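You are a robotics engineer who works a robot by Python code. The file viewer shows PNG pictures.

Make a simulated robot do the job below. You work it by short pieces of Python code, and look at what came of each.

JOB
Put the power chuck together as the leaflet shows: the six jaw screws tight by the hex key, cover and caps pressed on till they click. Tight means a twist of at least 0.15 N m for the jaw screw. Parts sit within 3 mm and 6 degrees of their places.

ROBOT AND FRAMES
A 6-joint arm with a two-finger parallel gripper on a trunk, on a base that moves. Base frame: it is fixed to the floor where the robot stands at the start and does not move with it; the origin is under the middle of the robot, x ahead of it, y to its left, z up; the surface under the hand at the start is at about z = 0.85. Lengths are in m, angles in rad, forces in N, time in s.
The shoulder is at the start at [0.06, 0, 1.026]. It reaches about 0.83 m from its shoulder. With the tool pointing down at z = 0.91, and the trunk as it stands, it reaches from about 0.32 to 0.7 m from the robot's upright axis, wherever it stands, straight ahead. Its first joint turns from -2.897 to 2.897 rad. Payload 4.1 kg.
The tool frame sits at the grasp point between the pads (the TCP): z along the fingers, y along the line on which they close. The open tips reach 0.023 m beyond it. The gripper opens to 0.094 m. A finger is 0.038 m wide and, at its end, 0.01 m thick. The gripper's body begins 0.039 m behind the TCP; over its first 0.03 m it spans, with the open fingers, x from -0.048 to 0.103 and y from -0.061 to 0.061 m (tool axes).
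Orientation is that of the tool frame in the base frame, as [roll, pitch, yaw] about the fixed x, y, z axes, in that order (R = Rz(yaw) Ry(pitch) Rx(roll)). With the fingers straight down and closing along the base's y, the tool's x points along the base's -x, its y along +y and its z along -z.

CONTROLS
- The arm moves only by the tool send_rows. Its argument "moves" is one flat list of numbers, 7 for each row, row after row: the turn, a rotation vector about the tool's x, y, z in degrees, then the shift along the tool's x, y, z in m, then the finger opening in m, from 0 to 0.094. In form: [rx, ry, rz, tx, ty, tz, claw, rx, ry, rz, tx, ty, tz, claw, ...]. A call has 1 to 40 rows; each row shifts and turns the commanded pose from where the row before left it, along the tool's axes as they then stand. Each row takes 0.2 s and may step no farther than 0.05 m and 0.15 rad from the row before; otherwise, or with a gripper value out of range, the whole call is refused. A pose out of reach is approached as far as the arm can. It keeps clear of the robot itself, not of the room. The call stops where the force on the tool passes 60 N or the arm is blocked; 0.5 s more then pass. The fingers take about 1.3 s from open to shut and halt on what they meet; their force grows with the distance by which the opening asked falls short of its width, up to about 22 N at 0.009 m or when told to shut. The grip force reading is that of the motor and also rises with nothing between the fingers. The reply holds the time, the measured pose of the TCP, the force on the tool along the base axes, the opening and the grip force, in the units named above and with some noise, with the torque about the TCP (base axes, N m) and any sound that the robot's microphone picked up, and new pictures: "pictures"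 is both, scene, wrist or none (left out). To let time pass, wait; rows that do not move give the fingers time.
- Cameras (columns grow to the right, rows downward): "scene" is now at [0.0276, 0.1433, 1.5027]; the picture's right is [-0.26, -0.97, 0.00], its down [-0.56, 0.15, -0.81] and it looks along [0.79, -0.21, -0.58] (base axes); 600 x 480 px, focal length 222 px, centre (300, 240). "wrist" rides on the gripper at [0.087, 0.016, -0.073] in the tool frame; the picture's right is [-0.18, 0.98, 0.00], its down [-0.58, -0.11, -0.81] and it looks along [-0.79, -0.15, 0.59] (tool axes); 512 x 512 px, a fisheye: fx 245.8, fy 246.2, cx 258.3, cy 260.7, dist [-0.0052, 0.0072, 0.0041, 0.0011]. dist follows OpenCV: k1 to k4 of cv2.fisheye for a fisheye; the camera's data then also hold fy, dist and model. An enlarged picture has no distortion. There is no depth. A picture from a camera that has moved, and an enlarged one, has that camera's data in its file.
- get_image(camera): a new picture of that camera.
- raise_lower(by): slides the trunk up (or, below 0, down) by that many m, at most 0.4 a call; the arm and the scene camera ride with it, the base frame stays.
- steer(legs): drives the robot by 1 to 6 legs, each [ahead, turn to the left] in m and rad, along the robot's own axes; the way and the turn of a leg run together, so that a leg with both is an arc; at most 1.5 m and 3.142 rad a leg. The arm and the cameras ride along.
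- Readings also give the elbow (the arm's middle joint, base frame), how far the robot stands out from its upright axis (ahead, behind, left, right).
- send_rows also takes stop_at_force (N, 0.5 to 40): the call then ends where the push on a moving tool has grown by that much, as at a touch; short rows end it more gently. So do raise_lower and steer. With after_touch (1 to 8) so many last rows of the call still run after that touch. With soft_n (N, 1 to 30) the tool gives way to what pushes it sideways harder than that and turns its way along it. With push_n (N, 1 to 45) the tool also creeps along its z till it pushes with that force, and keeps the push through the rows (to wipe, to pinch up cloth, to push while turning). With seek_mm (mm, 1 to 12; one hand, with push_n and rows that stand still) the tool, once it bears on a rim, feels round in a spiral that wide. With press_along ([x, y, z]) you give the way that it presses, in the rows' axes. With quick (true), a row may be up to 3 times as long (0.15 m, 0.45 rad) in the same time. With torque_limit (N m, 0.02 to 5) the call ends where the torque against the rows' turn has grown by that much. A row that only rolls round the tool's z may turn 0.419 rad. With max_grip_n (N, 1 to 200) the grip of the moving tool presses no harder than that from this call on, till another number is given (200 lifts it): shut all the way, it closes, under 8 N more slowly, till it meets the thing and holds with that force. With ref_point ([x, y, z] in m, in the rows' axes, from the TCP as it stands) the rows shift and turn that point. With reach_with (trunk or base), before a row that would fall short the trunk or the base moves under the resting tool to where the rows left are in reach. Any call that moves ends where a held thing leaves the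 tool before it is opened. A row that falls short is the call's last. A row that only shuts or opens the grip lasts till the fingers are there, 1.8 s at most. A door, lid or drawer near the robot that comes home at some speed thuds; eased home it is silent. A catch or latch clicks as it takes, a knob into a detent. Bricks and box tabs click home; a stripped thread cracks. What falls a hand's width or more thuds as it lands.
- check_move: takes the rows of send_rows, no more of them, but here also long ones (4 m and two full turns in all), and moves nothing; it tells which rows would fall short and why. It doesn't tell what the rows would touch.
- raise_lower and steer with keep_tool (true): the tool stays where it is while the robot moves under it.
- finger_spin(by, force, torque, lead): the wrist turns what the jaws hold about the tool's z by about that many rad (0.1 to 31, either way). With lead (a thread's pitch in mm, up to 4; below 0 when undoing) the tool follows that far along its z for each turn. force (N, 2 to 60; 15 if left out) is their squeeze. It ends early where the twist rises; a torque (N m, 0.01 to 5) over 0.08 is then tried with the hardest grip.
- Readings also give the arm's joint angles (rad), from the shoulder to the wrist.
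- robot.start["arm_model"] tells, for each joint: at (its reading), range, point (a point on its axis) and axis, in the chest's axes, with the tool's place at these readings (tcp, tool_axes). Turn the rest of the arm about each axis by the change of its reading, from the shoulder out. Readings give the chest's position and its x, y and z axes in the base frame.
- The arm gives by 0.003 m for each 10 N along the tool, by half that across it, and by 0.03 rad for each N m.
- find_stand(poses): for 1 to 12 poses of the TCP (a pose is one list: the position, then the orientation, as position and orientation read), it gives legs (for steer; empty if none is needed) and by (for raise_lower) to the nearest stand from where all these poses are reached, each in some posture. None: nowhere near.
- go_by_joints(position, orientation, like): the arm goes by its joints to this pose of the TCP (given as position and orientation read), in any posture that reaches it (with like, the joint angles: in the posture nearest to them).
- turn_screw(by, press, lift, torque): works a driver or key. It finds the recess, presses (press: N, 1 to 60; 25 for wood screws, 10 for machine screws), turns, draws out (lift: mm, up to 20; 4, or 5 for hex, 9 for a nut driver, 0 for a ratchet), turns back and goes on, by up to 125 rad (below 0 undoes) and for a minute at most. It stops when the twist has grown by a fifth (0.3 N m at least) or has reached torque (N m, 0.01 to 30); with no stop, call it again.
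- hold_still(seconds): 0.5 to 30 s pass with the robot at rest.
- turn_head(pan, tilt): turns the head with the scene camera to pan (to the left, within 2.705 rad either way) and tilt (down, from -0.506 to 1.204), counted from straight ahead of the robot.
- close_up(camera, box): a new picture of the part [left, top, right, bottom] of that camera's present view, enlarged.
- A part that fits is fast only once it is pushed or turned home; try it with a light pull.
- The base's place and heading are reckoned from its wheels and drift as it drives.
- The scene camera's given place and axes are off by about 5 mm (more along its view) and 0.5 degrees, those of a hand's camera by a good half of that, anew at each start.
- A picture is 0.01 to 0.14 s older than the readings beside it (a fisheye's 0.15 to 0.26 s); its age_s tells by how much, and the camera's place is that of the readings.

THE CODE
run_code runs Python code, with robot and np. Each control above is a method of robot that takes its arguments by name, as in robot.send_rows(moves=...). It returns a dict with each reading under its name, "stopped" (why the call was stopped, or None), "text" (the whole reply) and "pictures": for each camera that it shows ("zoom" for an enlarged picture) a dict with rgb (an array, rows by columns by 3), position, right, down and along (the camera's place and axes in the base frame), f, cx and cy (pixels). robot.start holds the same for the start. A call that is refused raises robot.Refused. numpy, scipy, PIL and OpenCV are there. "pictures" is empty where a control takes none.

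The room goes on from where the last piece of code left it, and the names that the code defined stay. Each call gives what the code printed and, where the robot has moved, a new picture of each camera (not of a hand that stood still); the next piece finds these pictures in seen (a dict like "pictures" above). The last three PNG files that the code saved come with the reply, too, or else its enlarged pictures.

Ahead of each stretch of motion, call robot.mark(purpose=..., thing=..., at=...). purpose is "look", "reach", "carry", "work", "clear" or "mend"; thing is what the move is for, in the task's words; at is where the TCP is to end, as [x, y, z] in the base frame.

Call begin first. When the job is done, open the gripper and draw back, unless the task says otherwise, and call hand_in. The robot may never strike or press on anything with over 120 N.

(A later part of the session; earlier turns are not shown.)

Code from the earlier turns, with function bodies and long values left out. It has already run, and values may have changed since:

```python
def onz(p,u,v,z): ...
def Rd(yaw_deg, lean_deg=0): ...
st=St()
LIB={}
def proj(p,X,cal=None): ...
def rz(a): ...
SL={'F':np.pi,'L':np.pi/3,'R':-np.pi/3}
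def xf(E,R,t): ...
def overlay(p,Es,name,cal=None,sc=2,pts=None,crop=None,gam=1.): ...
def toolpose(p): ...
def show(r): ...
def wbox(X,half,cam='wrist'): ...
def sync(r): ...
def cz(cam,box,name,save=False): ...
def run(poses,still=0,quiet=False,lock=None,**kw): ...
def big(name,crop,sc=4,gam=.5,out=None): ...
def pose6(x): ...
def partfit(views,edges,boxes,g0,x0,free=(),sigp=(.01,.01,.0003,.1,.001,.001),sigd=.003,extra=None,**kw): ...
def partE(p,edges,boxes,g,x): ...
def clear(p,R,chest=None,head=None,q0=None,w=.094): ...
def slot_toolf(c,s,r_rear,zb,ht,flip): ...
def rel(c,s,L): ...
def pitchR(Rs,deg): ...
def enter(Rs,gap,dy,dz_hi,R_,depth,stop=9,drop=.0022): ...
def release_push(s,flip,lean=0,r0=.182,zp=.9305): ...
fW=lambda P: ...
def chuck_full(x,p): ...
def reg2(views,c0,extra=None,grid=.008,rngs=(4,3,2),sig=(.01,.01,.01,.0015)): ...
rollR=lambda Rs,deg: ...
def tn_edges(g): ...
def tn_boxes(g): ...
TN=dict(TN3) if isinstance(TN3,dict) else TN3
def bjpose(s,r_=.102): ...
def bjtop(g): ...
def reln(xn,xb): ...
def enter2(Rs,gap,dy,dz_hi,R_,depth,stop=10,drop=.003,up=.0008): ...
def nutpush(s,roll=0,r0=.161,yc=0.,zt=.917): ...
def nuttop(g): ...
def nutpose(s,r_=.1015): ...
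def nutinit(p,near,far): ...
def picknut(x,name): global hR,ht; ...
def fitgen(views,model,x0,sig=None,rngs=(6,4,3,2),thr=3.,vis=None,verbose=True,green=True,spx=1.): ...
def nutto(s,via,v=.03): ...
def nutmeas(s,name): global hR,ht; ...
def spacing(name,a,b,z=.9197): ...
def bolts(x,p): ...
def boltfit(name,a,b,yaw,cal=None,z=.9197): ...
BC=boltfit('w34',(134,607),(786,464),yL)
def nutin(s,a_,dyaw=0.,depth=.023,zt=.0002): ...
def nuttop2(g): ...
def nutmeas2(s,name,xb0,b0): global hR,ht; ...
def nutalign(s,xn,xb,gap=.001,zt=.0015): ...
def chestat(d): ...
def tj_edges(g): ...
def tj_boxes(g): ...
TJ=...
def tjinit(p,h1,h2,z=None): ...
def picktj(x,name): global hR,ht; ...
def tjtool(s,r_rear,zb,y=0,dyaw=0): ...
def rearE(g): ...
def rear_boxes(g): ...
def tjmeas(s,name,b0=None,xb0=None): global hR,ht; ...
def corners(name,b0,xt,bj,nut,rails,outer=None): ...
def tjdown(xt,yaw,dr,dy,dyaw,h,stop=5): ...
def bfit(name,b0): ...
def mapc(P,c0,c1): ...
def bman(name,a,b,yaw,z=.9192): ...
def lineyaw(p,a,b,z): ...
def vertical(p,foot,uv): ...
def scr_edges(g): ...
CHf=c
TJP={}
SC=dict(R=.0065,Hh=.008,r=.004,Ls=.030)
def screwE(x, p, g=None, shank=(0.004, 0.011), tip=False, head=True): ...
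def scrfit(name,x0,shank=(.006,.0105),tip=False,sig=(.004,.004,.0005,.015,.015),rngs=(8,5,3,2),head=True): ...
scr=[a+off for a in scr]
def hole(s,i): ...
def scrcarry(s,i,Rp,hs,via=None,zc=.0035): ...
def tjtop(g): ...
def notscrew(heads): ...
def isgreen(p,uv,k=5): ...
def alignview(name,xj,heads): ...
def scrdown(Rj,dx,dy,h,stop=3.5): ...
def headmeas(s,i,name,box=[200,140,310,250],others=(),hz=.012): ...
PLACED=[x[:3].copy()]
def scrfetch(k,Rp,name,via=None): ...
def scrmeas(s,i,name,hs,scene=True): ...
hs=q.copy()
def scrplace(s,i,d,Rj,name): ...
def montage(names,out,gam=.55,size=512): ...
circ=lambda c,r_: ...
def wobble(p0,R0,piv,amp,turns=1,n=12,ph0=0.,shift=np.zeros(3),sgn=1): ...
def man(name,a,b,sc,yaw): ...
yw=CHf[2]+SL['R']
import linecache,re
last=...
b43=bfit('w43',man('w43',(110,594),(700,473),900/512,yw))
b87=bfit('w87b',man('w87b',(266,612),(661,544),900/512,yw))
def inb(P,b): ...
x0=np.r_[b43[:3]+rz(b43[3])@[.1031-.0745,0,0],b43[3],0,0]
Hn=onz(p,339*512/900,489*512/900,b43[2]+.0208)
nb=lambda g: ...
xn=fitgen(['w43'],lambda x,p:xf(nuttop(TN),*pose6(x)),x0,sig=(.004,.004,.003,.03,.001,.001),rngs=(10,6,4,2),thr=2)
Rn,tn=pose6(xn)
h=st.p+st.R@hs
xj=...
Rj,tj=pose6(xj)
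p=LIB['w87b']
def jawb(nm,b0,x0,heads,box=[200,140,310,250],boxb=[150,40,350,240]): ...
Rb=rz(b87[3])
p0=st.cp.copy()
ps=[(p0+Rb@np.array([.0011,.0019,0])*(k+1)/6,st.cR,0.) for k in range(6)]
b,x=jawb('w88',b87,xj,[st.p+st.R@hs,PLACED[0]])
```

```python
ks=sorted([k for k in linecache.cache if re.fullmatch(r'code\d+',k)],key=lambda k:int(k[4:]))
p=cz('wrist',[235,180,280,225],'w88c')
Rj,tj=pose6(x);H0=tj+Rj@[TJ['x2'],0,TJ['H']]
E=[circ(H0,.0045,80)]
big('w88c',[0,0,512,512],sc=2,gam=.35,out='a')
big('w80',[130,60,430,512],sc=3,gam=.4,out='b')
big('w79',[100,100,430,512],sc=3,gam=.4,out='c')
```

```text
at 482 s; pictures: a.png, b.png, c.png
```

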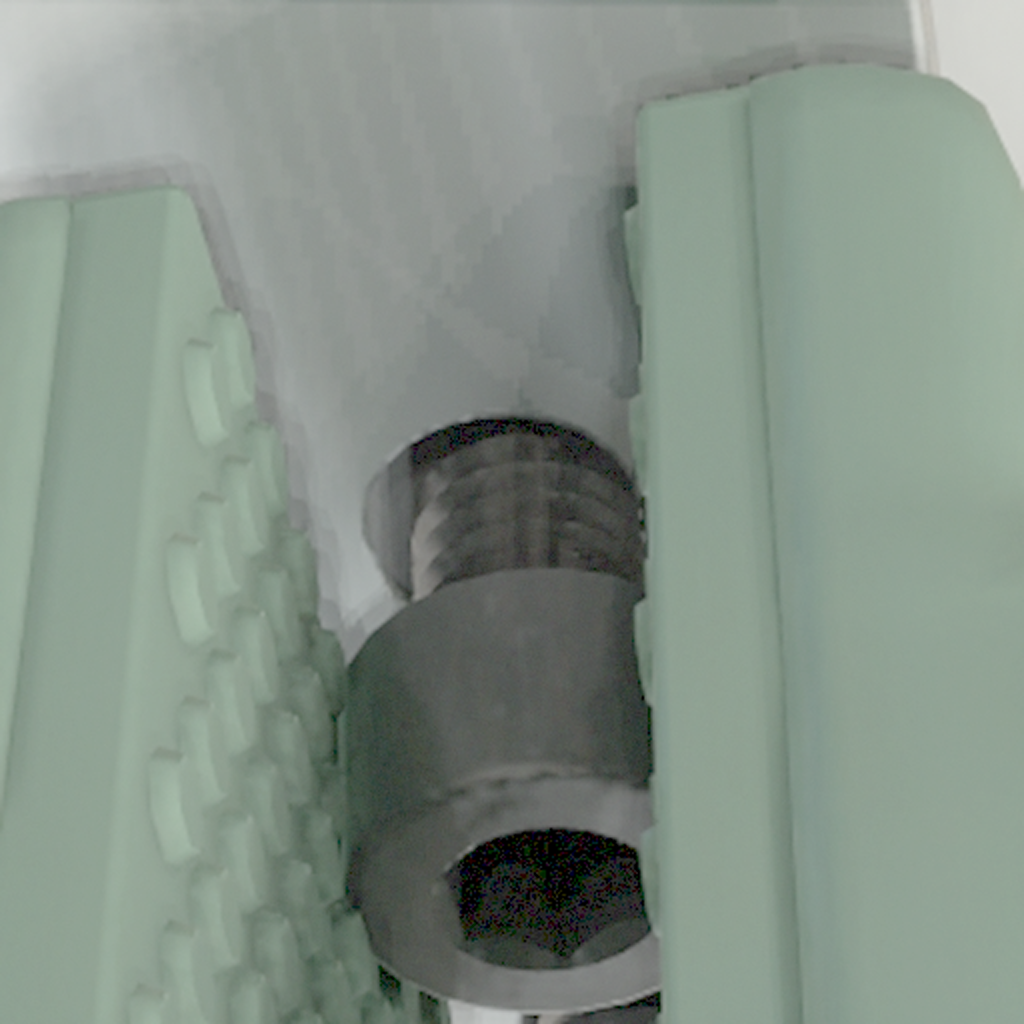

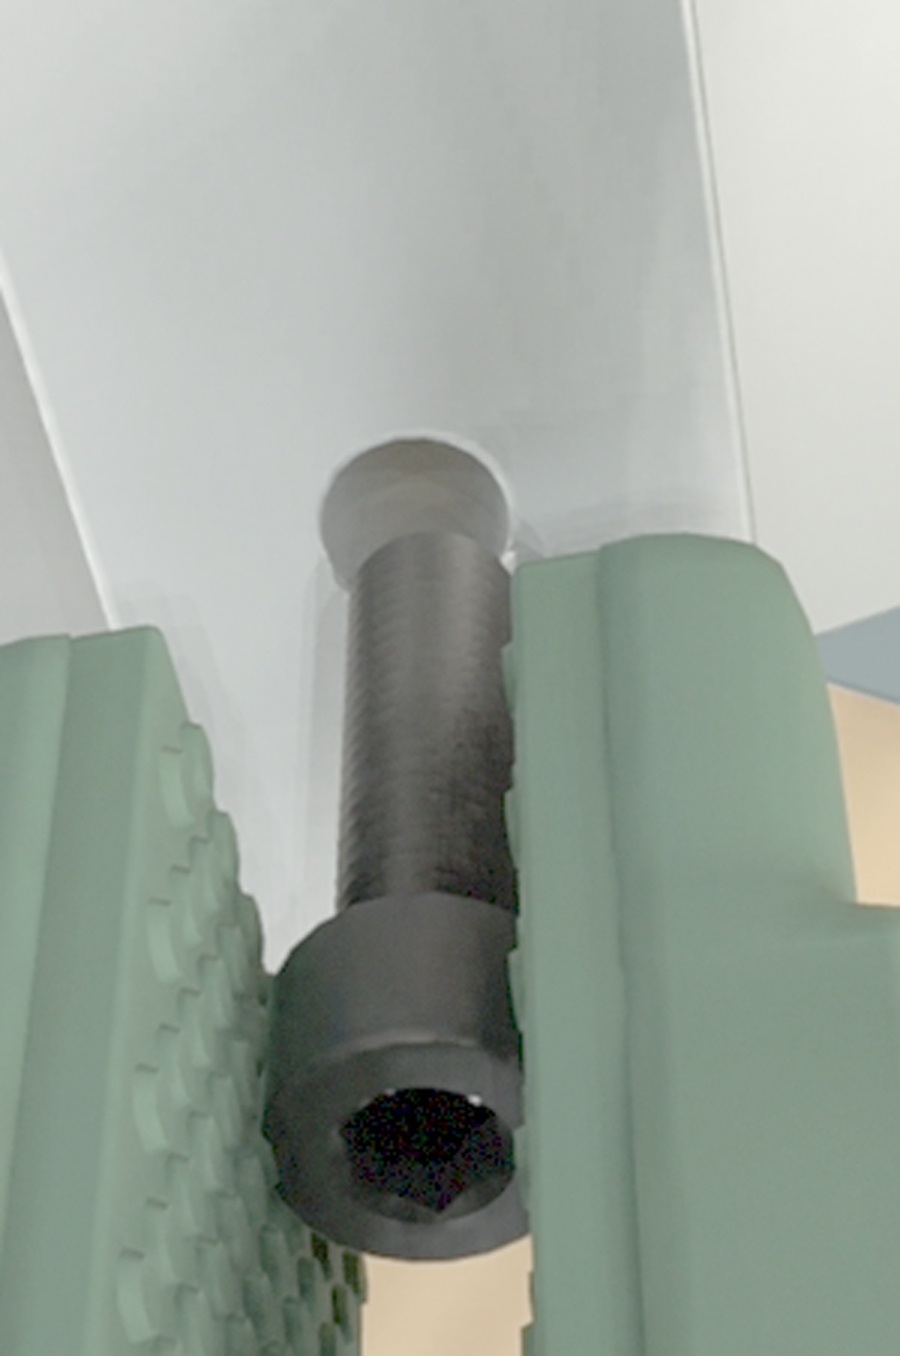

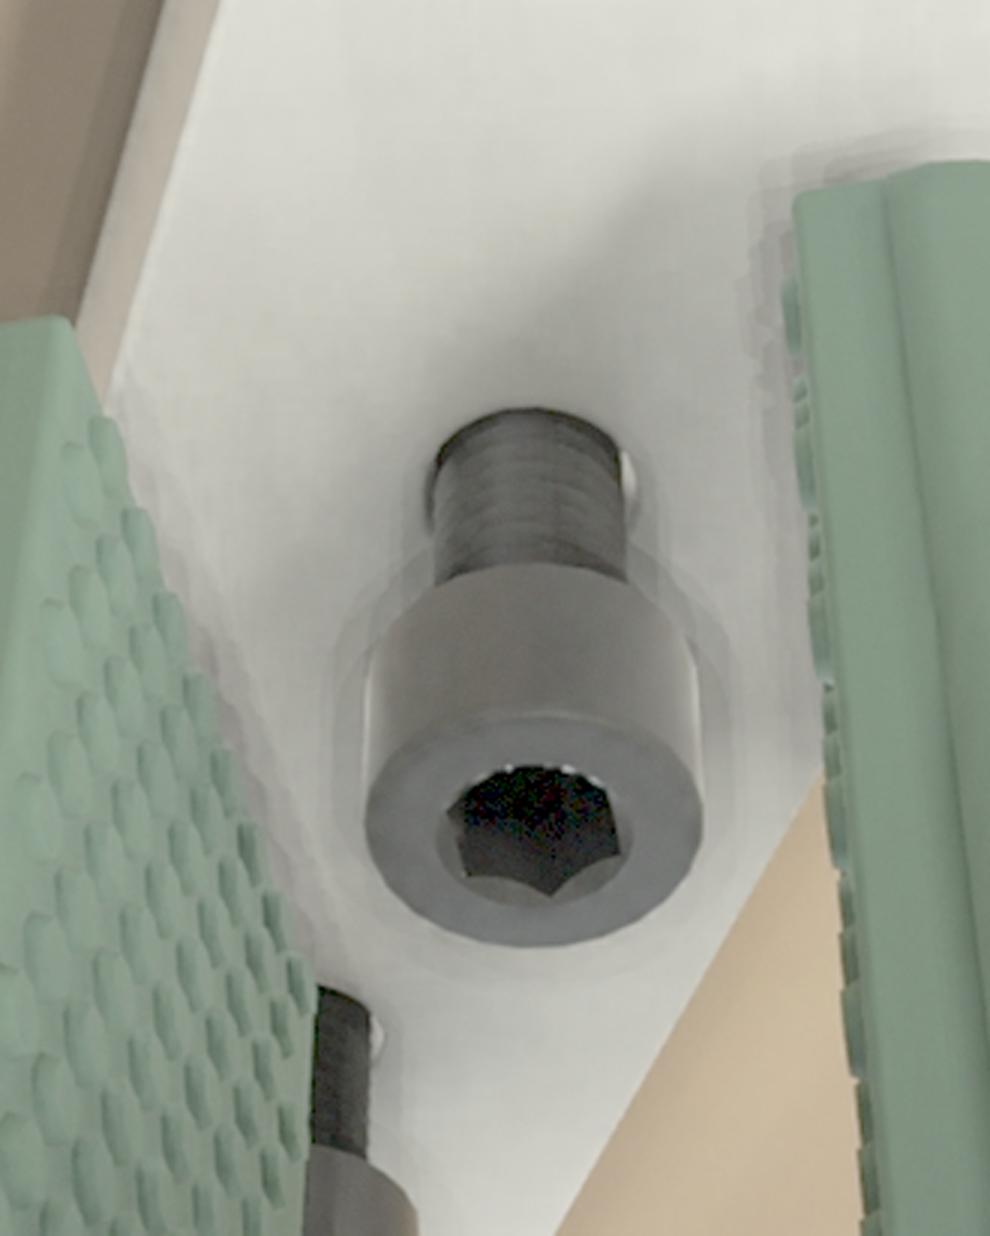

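```python
montage(['w80s','s23','w79hole'],'a',size=600,gam=.6)
print([k for k in LIB if 'rack' in k or 'scr' in k]);print(np.round(scr,4))
print([k for k in LIB if LIB[k]['cam']=='scene'][:60])
```

```text
['w0rackA', 'w0rackB', 'w1rack', 'w11scr', 'w26rack', 'w36rack', 'w44rack', 's15rack', 'w59scr', 's18rack']
[[ 0.5802 -0.2201  0.8908]
 [ 0.5743 -0.2559  0.8908]
 [ 0.5684 -0.2918  0.8908]
 [ 0.5626 -0.3276  0.8908]
 [ 0.5567 -0.3635  0.8908]
 [ 0.5509 -0.3993  0.8908]]
Traceback (most recent call last):
  File "code204", line 3, in <module>
    print([k for k in LIB if LIB[k]['cam']=='scene'][:60])
                             ~~~~~~^^^^^^^
KeyError: 'cam'
at 482 s; pictures: none, as the robot has not moved
```

```python
montage(['w80s','s23','w79hole'],'a',size=600,gam=.6)
# scene + wrist triangulation of the tip, free length
for wn,sn,i in (('w76','s23a',0),('w80','w80sa',1)):
    p=LIB[wn];a_,Ra=toolpose(p);h=a_+Ra@[0,0,.0125]
    for L0 in (.0288,.0325):
        xs=fitgen([wn,sn],lambda x,p:screwE(x,p,dict(SC,Ls=x[5]),(.009,.028),True),np.r_[h,0,0,L0],sig=(.002,.002,.002,.04,.04,.005),rngs=(10,6,4,3,2),thr=1.5,vis=lambda x,p,E:~isgreen(p,proj(p,E[:,:3])))
        print('  head in tool',np.round((xs[:3]-a_)@Ra*1e3,2),'lean',np.degrees(xs[3:5]),'L',xs[5])
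q=LIB[sn];overlay(q,[screwE(xs,q,dict(SC,Ls=xs[5]),(.009,.028),True)],'b',sc=5,gam=.6,crop=(200,150,400,310))
overlay(p,[screwE(xs,p,dict(SC,Ls=xs[5]),(.009,.028),True)],'c',sc=3,gam=.5,crop=(150,150,400,512))
```

```text
fit [ 0.6736 -0.0868  1.0067  0.0006 -0.0063  0.0287] [42, 20] med px 0.24
  head in tool [ 0.33 -0.25 11.13] lean [ 0.0349 -0.3598] L 0.028701495997579745
fit [ 0.6735 -0.0867  1.0068 -0.0036 -0.0001  0.0347] [39, 23] med px 0.26
  head in tool [ 0.48 -0.28 11.03] lean [-0.2089 -0.0054] L 0.034673515740798
fit [ 0.6651 -0.0632  1.006  -0.0214 -0.0095  0.0285] [40, 20] med px 0.24
  head in tool [ 0.52 -0.42 11.18] lean [-1.2248 -0.5446] L 0.028525565377005443
fit [ 0.6651 -0.0634  1.0059 -0.0254 -0.012   0.0334] [38, 9] med px 0.25
  head in tool [ 0.4  -0.54 11.27] lean [-1.4547 -0.6896] L 0.03340263843075419
at 482 s; pictures: b.png, c.png
```

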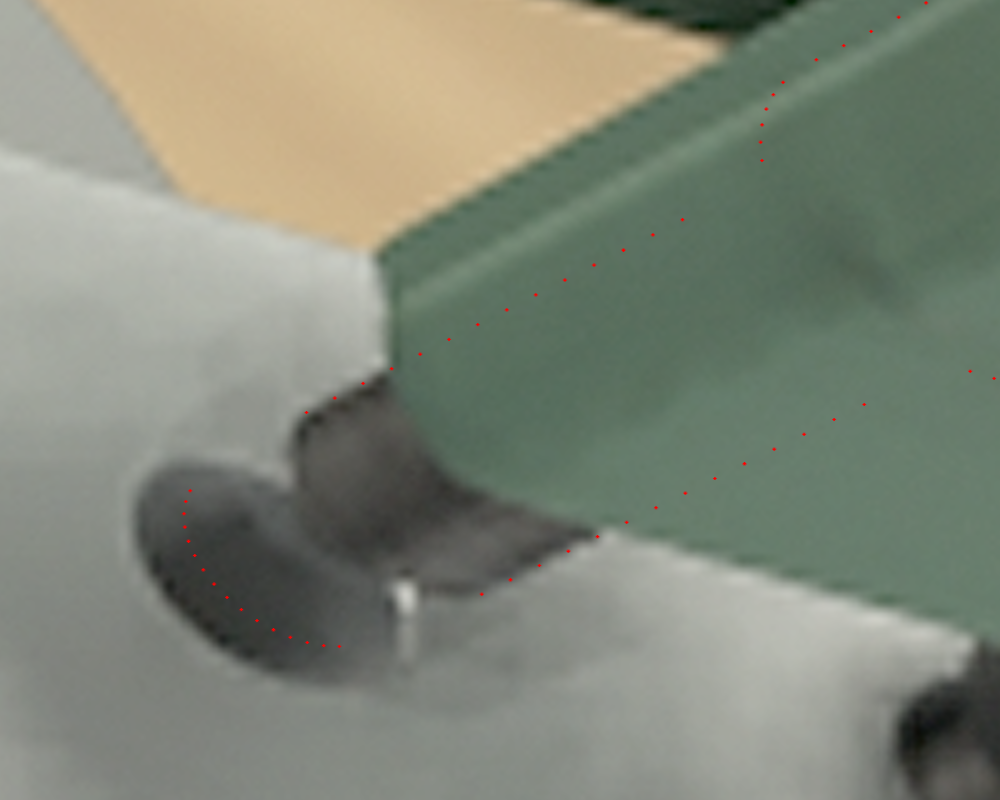

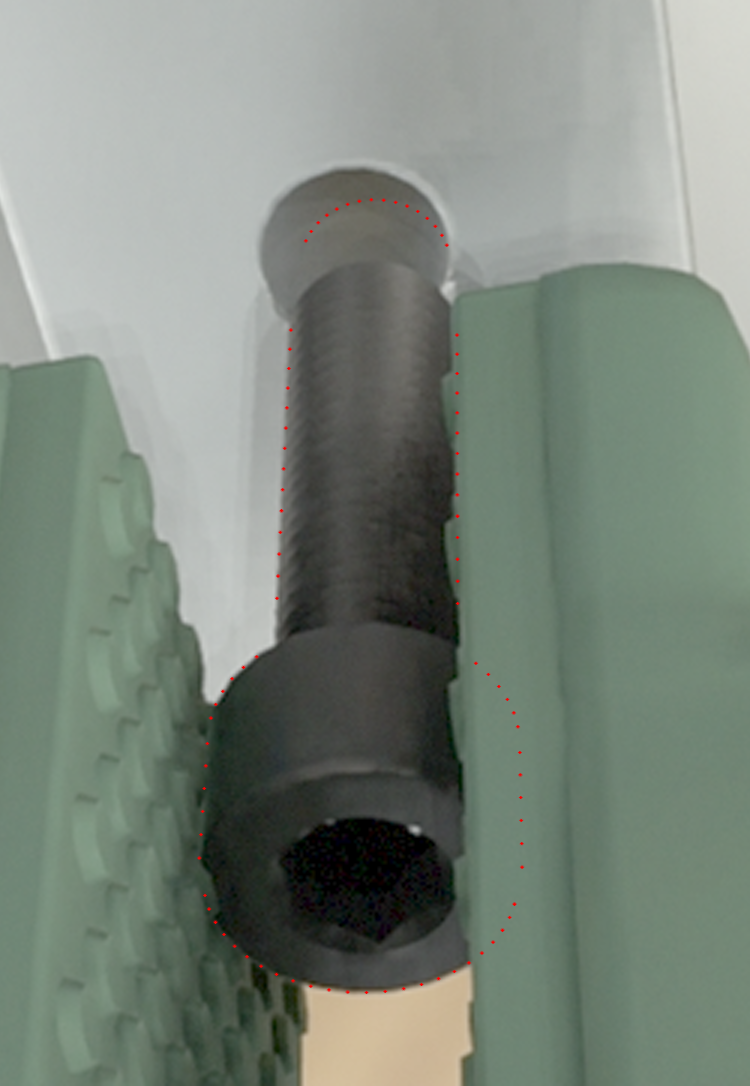

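```python
p0=st.cp.copy();a=p0+Rb@np.array([.0002,-.0009,0])
robot.mark(purpose='work',thing='jaw screw',at=list(a-[0,0,.003]))
r=run([(a,st.cR,0.)],quiet=True)
r=run([(st.cp,st.cR,0.)]*3,push_n=8,seek_mm=2,press_along=list(st.cR.T@[0,0,-1.]));print(st.m)
r=robot.hold_still(seconds=.5);sync(r);show(r)
b,x=jawb('w89',b87,xj,[st.p+st.R@hs,PLACED[0]]);big('w89',[100,150,412,512],sc=3,gam=.4,out='a')
```

```text
t 499.0 p [ 0.6649 -0.0635  0.9867] yaw 111.28 z-axis [ 0.0113 -0.0244 -0.9996] F [-0.8, 3.1, 8.6] T [0.14, 0.13, -0.06] w 0.0116 gf 21.9  
   > mean force: [0.05, -0.03, 7.87]
   > the tool went since the first touch: [0.001, -0.0009, -0.0015]
   cam-cmd [ 0.7 -0.4 -4.2] tcp-cmd [ 0.2 -0.8 -4.2] deg [ 0.38  0.1  -0.2 ] q [0.738, 0.67, 0.0, 1.681, -0.03, 0.775, 0.958] chest z 1.1543
[ 0.6649 -0.0635  0.9867]
t 499.5 p [ 0.665  -0.0636  0.9866] yaw 111.29 z-axis [ 0.0115 -0.0239 -0.9996] F [-0.3, 3.6, 8.1] T [0.16, 0.1, -0.04] w 0.0116 gf 22.3  
   > mean force: [-0.54, 3.04, 9.07]
fit [ 0.6698 -0.0769  0.9178 -1.1968  0.0473  0.006 ] [73] med px 0.25
w89 jaw yaw -0.10 [array([10.77, -1.51, 46.39]), array([-15.28,  -1.47,  46.39])]
at 500 s; pictures: scene, wrist, a.png
```

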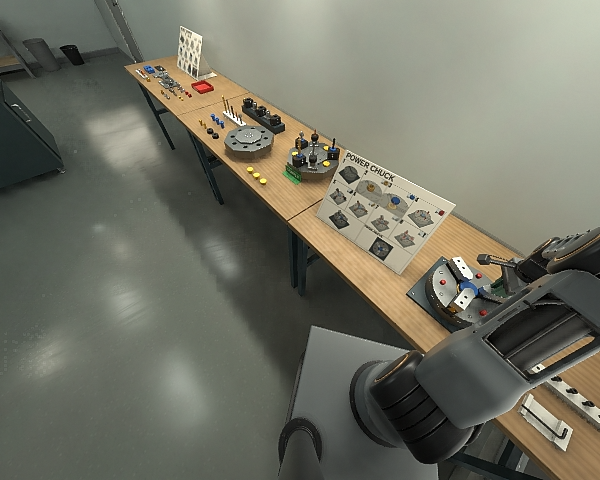

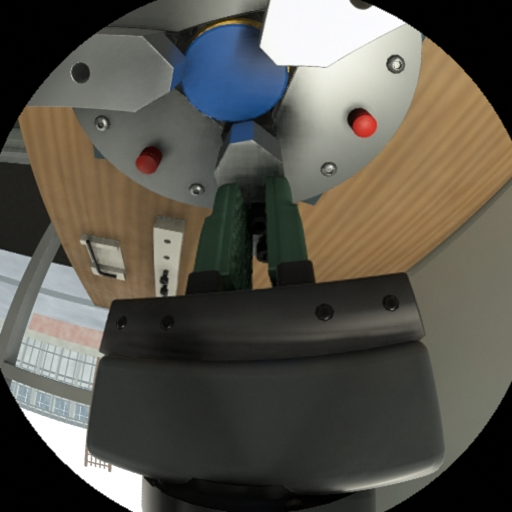

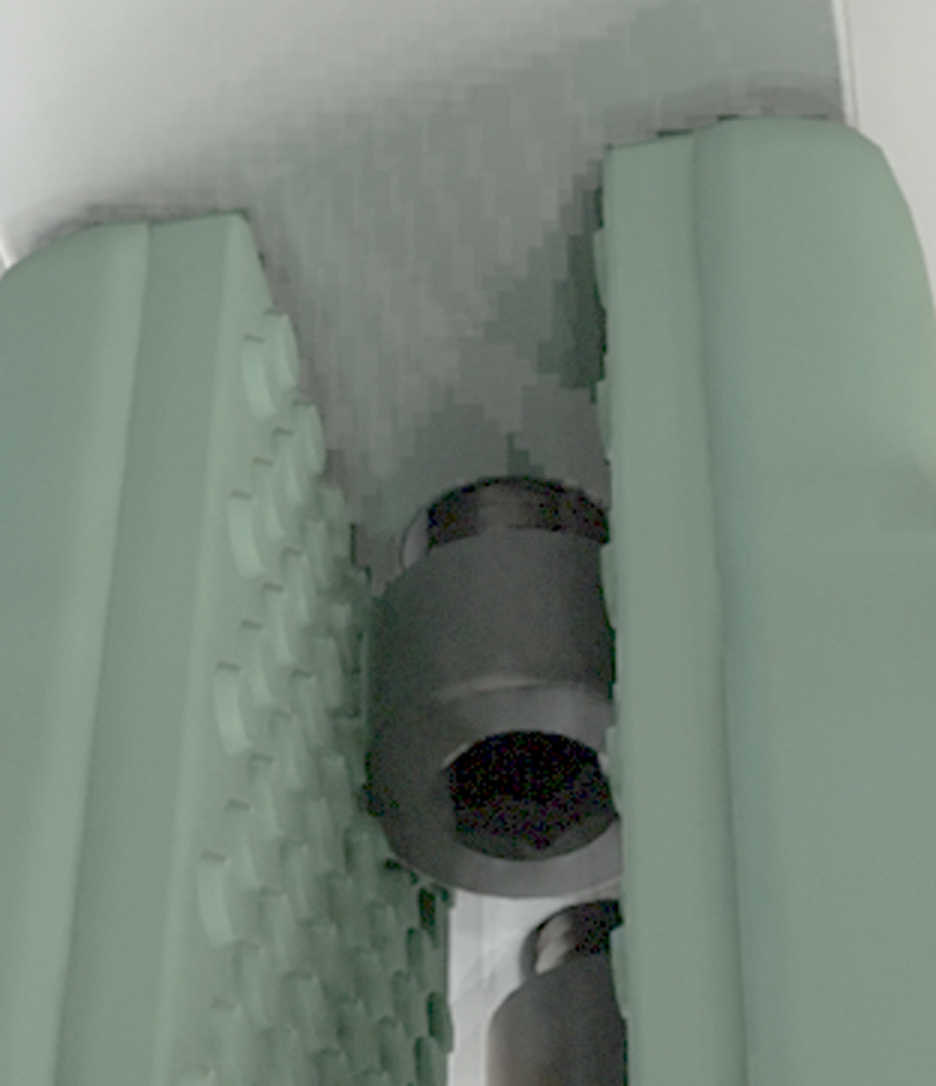

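```python
p0=st.cp.copy();a=p0+Rb@np.array([-.0004,.0013,0])+[0,0,.0022]
robot.mark(purpose='clear',thing='jaw screw',at=list(a+[0,0,.03]))
r=run([(p0+(a-p0)*[.3,.3,1],st.cR,0.),(a,st.cR,0.),(a,st.cR,0.),(a,st.cR,.024)],quiet=True);r=robot.hold_still(seconds=.5);sync(r);st.claw=.024;show(r)
b,x=jawb('w90',b87,xj,[st.p+st.R@hs,PLACED[0]]);big('w90',[100,150,412,512],sc=3,gam=.4,out='a')
xj,xh=headmeas('R',1,'w90h',others=[PLACED[0]]);PLACED[1]=xh[:3].copy()
```

```text
t 501.4 p [ 0.6647 -0.0648  0.9873] yaw 111.75 z-axis [ 0.0136 -0.0295 -0.9995] F [-0.6, 1.0, 3.5] T [0.05, 0.11, 0.01] w 0.0243 gf 0.5  
   > mean force: [-0.54, 1.22, 3.26]
fit [ 0.6698 -0.0771  0.9183 -1.1978  0.0473  0.0059] [72] med px 0.27
w90 jaw yaw 1.74 [array([10.59,  0.28, 44.62]), array([-15.45,  -0.52,  44.63])]
jaw [ 0.6796 -0.1034  0.9365 -1.1935] head vs hole [ 0.25  0.19 12.51]
at 501 s; pictures: scene, wrist, a.png, w90h.png
```

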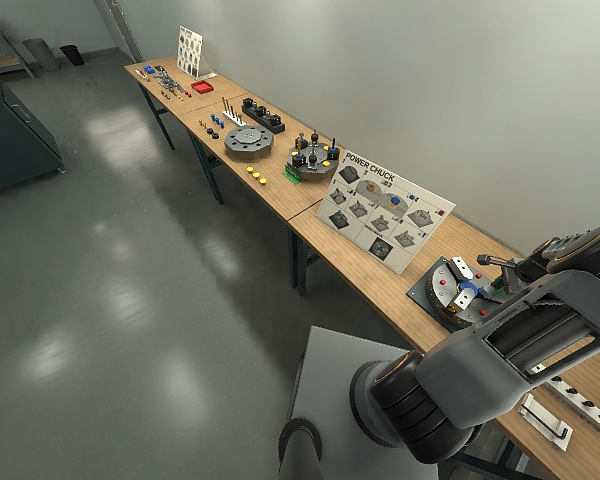

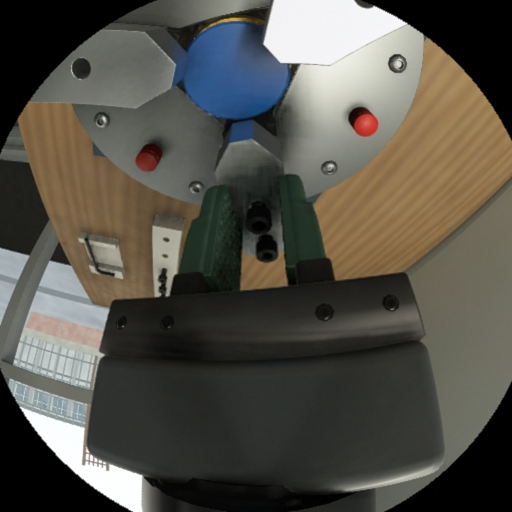

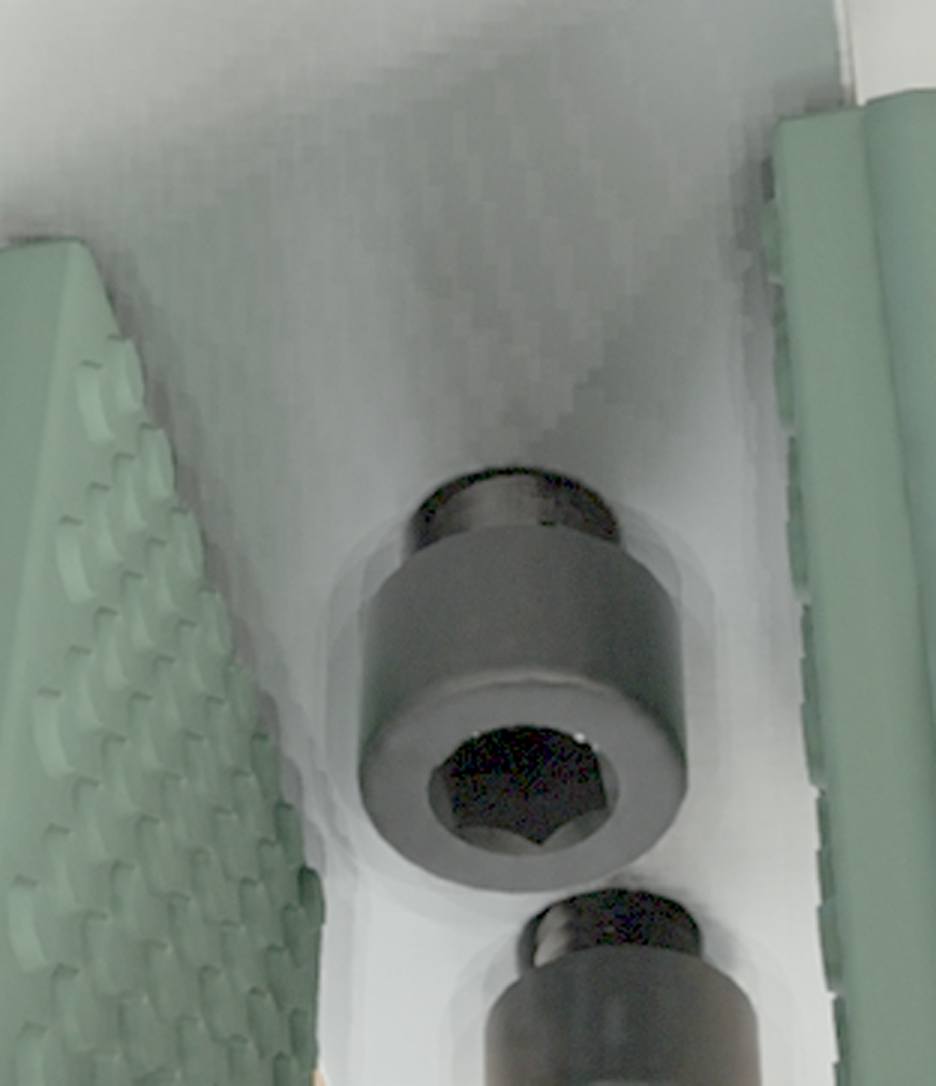

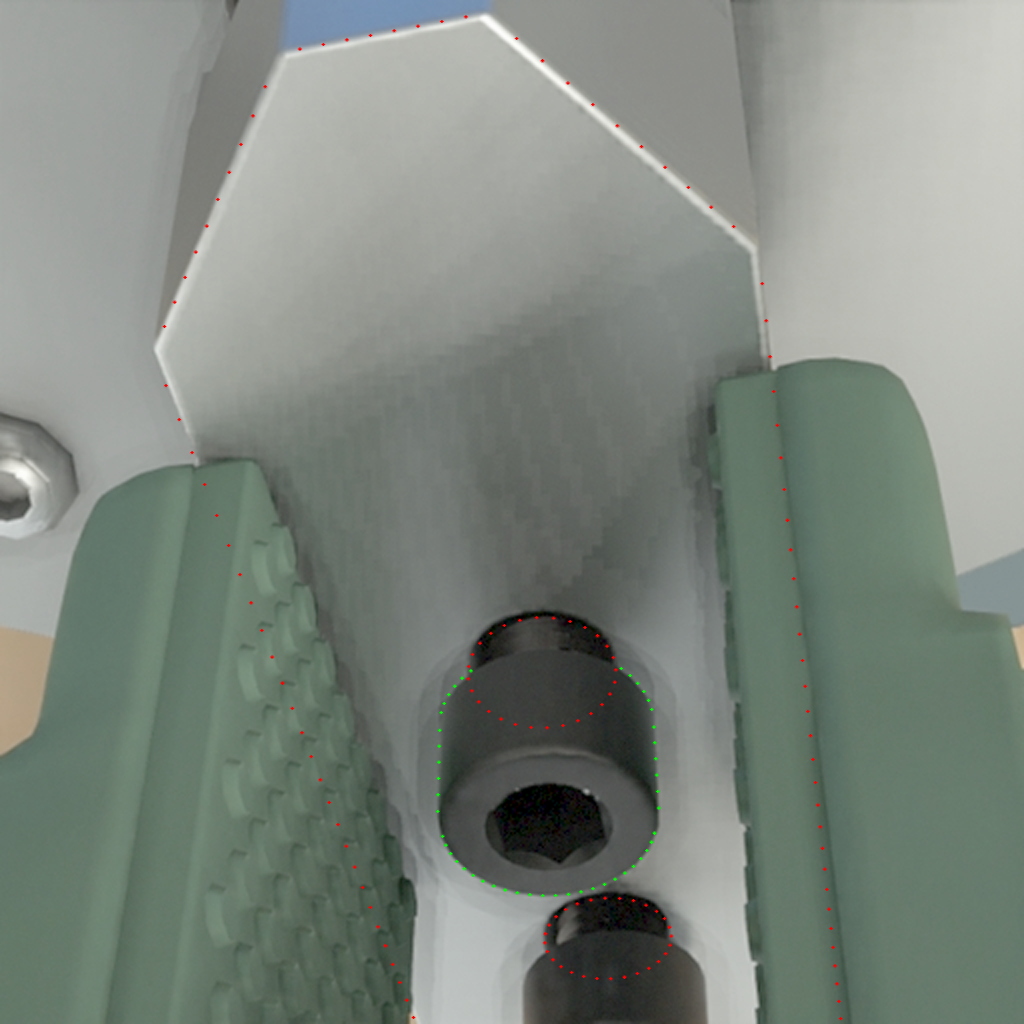

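```python
montage(['w35','w52'],'a',size=900,gam=.7)
for n in ('w35','w52'):
    a_,Ra=toolpose(LIB[n]);print(n,a_,np.degrees(np.arctan2(Ra[1,0],Ra[0,0])))
```

```text
w35 [0.7161 0.0787 0.9401] -128.80853484486968
w52 [0.5213 0.0117 0.9412] -8.536577919691478
at 501 s; pictures: a.png
```

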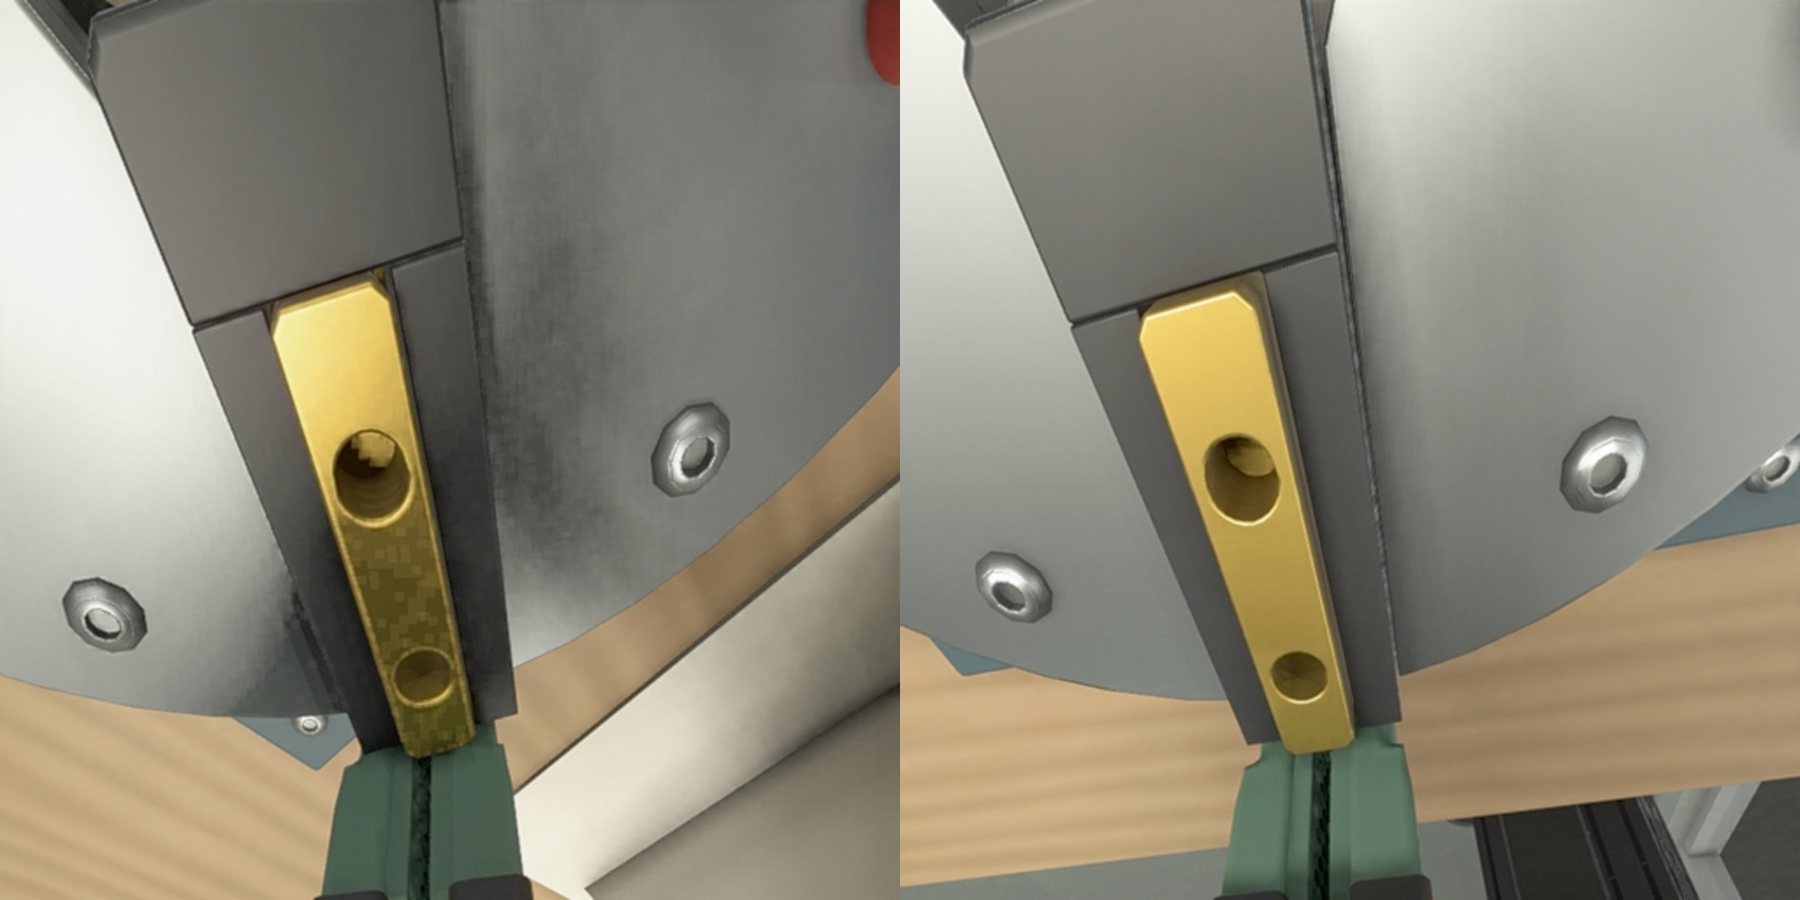

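```python
NUT={'R':[np.array([11.32,.51]),np.array([-14.83,.14])]}
for s,n,A_,B_,Hc in (('L','w35',(104,614),(691,449),(371,478)),('F','w52',(114,586),(704,464),(343,478))):
    b=bfit(n,man(n,A_,B_,900/512,CHf[2]+SL[s]));p=LIB[n]
    Hn=onz(p,Hc[0]*512/900,Hc[1]*512/900,b[2]+.0218);x0=np.r_[(Hn-rz(b[3])@[TN['x2'],0,0])[:2],b[2]+.0218-TN['H'],b[3],0,0]
    xn=fitgen([n],lambda x,p:xf(nuttop(TN),*pose6(x)),x0,sig=(.004,.004,.003,.03,.001,.001),rngs=(10,6,4,2),thr=2)
    Rn,tn=pose6(xn);NUT[s]=[inb(tn+Rn@[TN[k],0,TN['H']],b)*1e3 for k in ('x1','x2')];print(s,'nut yaw',np.degrees(xn[3]-b[3]),np.round(NUT[s],2))
ZG=.0146
yF=np.degrees(CHf[2])+180;RpF=Rd(yF)
print(yF,st.cp,scr[2])
print(clear(scr[2]+[0,0,ZG],RpF,w=.026),clear(hole('F',1)+[0,0,.026],RpF,w=.026))
```

```text
fit [0.6846 0.0451 0.9193 0.8954 0.0473 0.006 ] [77] med px 0.29
fit [ 0.7008  0.0649  0.9185  0.9044 -0.      0.    ] [101] med px 0.28
L nut yaw 0.5144789643204047 [[ 11.13  -0.4   21.98]
 [-15.02  -0.64  21.98]]
fit [0.567  0.0055 0.9185 2.9909 0.0473 0.0059] [77] med px 0.27
fit [ 0.5415  0.009   0.9178  2.9976 -0.0001  0.0001] [102] med px 0.5
F nut yaw 0.3838825106510899 [[ 11.27   0.28  22.1 ]
 [-14.89   0.11  22.1 ]]
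171.63565914958562 [ 0.6647 -0.0648  0.9873] [ 0.5684 -0.2918  0.8908]
(0.418, 'hand', 0.0, array([ 1.2401,  0.922 ,  0.    ,  1.5088,  0.    ,  0.7107, -0.6181])) (0.139, 'hand', 0.0, array([ 0.6415,  0.4458,  0.    ,  2.0738,  0.    ,  0.6218, -0.0195]))
at 501 s; pictures: none, as the robot has not moved
```

```python
x,q=scrfetch(2,RpF,'w91',via=[(np.array([.63,-.15,1.016]),Rd(130),.026)])
show(st.r)
```

```text
over the chuck by 0.014 15
fit [ 0.5695 -0.2907  0.8918  0.0054 -0.0047] [75] med px 0.26
in tool [-0.0004  0.0011  0.0125]
t 504.9 p [ 0.5689 -0.2917  0.9043] yaw 171.44 z-axis [-0.0002 -0.003  -1.    ] F [1.1, 0.4, -0.1] T [0.03, -0.01, 0.0] w 0.0243 gf 0.1  
   > mean force: [0.15, -0.11, -0.2]
at 505 s; pictures: scene, wrist, a.png
```

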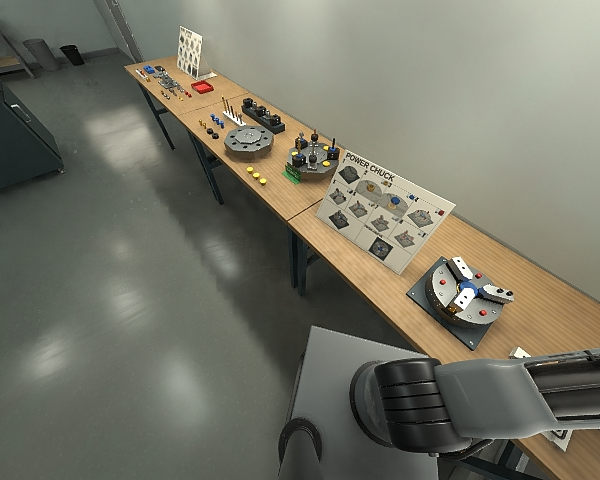

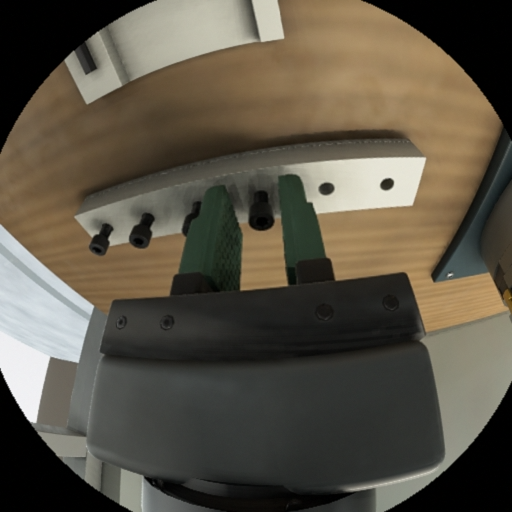

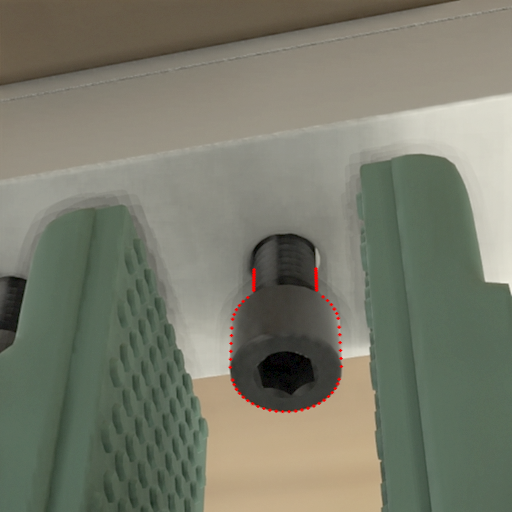

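```python
cz('scene',wbox(np.r_[CHf[:2],.96],50,'scene'),'s27')
for s in 'FLR':
    xx,_=partfit(['s27'],tjtop,tj_boxes,TJ,TJP[s],rngs=(6,4,3,2),sigp=(.004,.004,.0002,.03,.001,.001),thr=2,extra=notscrew(PLACED),verbose=False);print(s,np.round((xx-TJP[s])[:4]*1e3,1))
def closeon(q,hz=.0138):
    a=st.cp+st.cR@np.array([q[0],q[1]+.0002,q[2]-hz])*[1,1,1]
    r=run([(a,st.cR,.018),(a,st.cR,0.)],quiet=True);return np.array([0,-.0002,hz])
hs=closeon(q)
r=scrcarry('F',1,RpF,hs)
cz('wrist',[200,130,310,240],'w92');cz('wrist',[150,40,350,240],'w92b');montage(['w92','w92b'],'a',size=900,gam=.6)
```

```text
F [ 0.  -0.1 -0.  -0.3]
L [-0.1 -0.1 -0.   0. ]
R [ 0.1 -3.3 -0.   0.1]
tip clearance 0.0035 19
t 510.3 p [0.5823 0.0019 1.0196] yaw 171.55 z-axis [-0.0013 -0.0031 -1.    ] F [-0.1, 0.0, -0.2] T [0.0, -0.06, 0.06] w 0.0118 gf 22.1  
   > mean force: [-0.4, 0.09, 0.33]
   cam-cmd [ 0.4 -0.1 -1.7] tcp-cmd [-0.2  0.   0.1] deg [-0.18  0.07 -0.08] q [0.641, 0.377, 0.0, 2.059, -0.002, 0.705, -0.016] chest z 1.1533
at 510 s; pictures: scene, wrist, a.png
```

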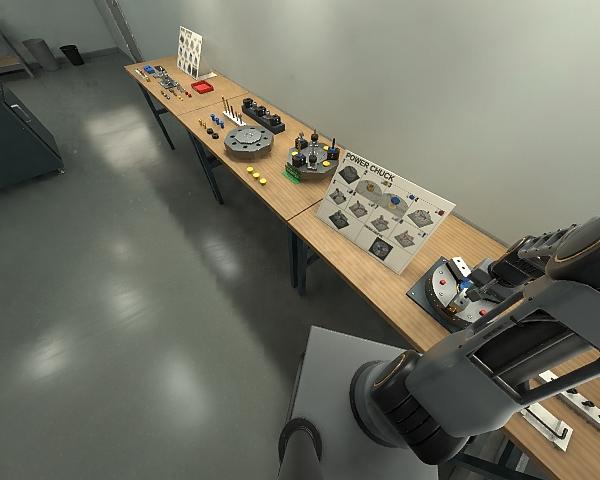

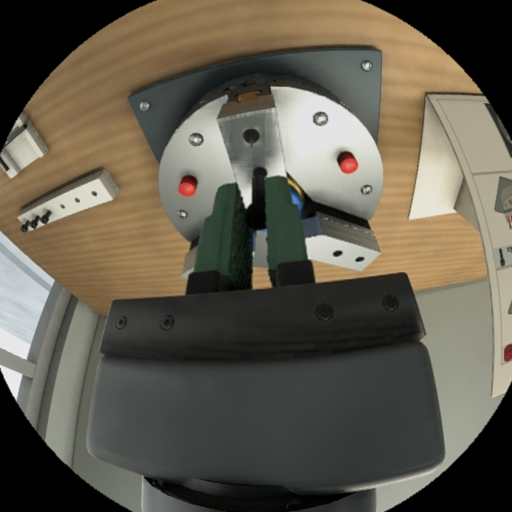

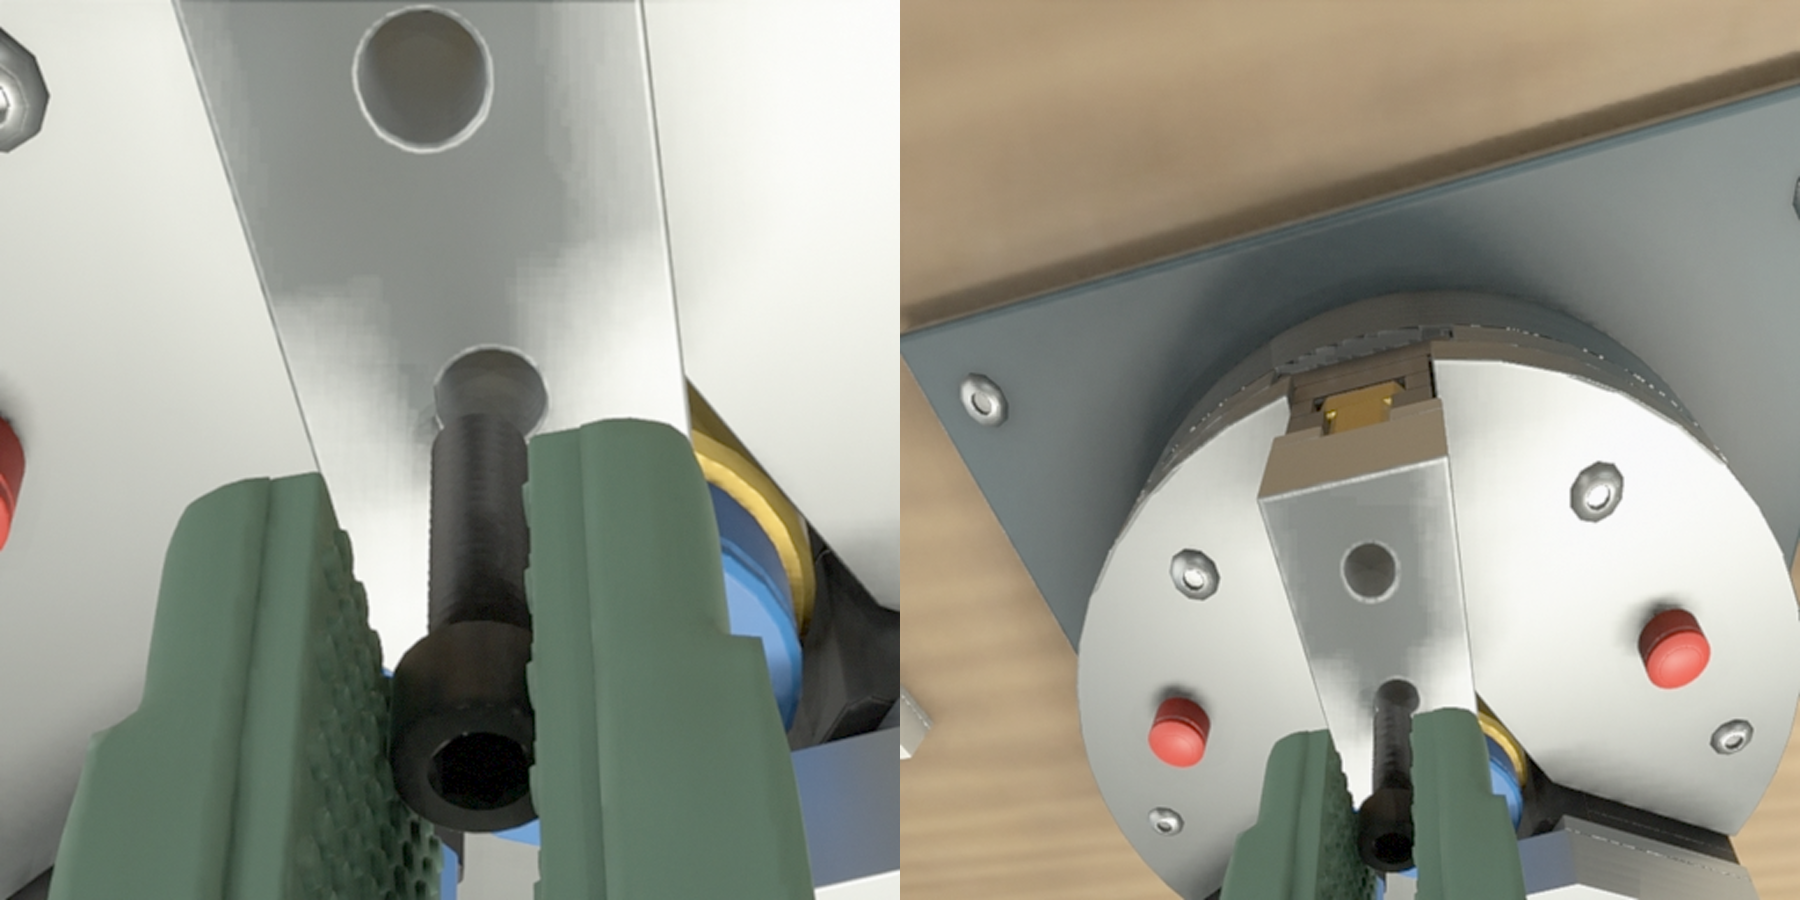

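```python
p=LIB['s27'];overlay(p,[partE(p,tjtop,tj_boxes,TJ,TJP[s]) for s in 'FLR'],'c',sc=3,crop=(100,60,560,400))
xj,xs,d,Rj=scrmeas('F',1,'w92',hs)
yw=CHf[2]+SL['F'];b=bfit('w92b',man('w92b',(294,574),(696,491),900/512,yw))
R_,t_=pose6(xj);print('jaw yaw %.2f'%np.degrees(xj[3]-b[3]),[np.round(inb(t_+R_@[TJ[k],0,TJ['H']],b)*1e3,2) for k in ('x1','x2')],NUT['F'])
```

```text
wrist tip vs hole [-0.92  1.14  5.57] lean [ 0.03 -0.22] head in tool [-0.71 -0.24 13.53]
fit [0.5694 0.0047 0.9183 2.9956 0.0473 0.0059] [80] med px 0.22
jaw yaw 0.44 [array([13.12,  0.43, 45.36]), array([-12.93,   0.23,  45.35])] [array([11.2658,  0.2815, 22.0996]), array([-14.8907,   0.1062,  22.1034])]
at 510 s; pictures: c.png, a.png, b.png
```

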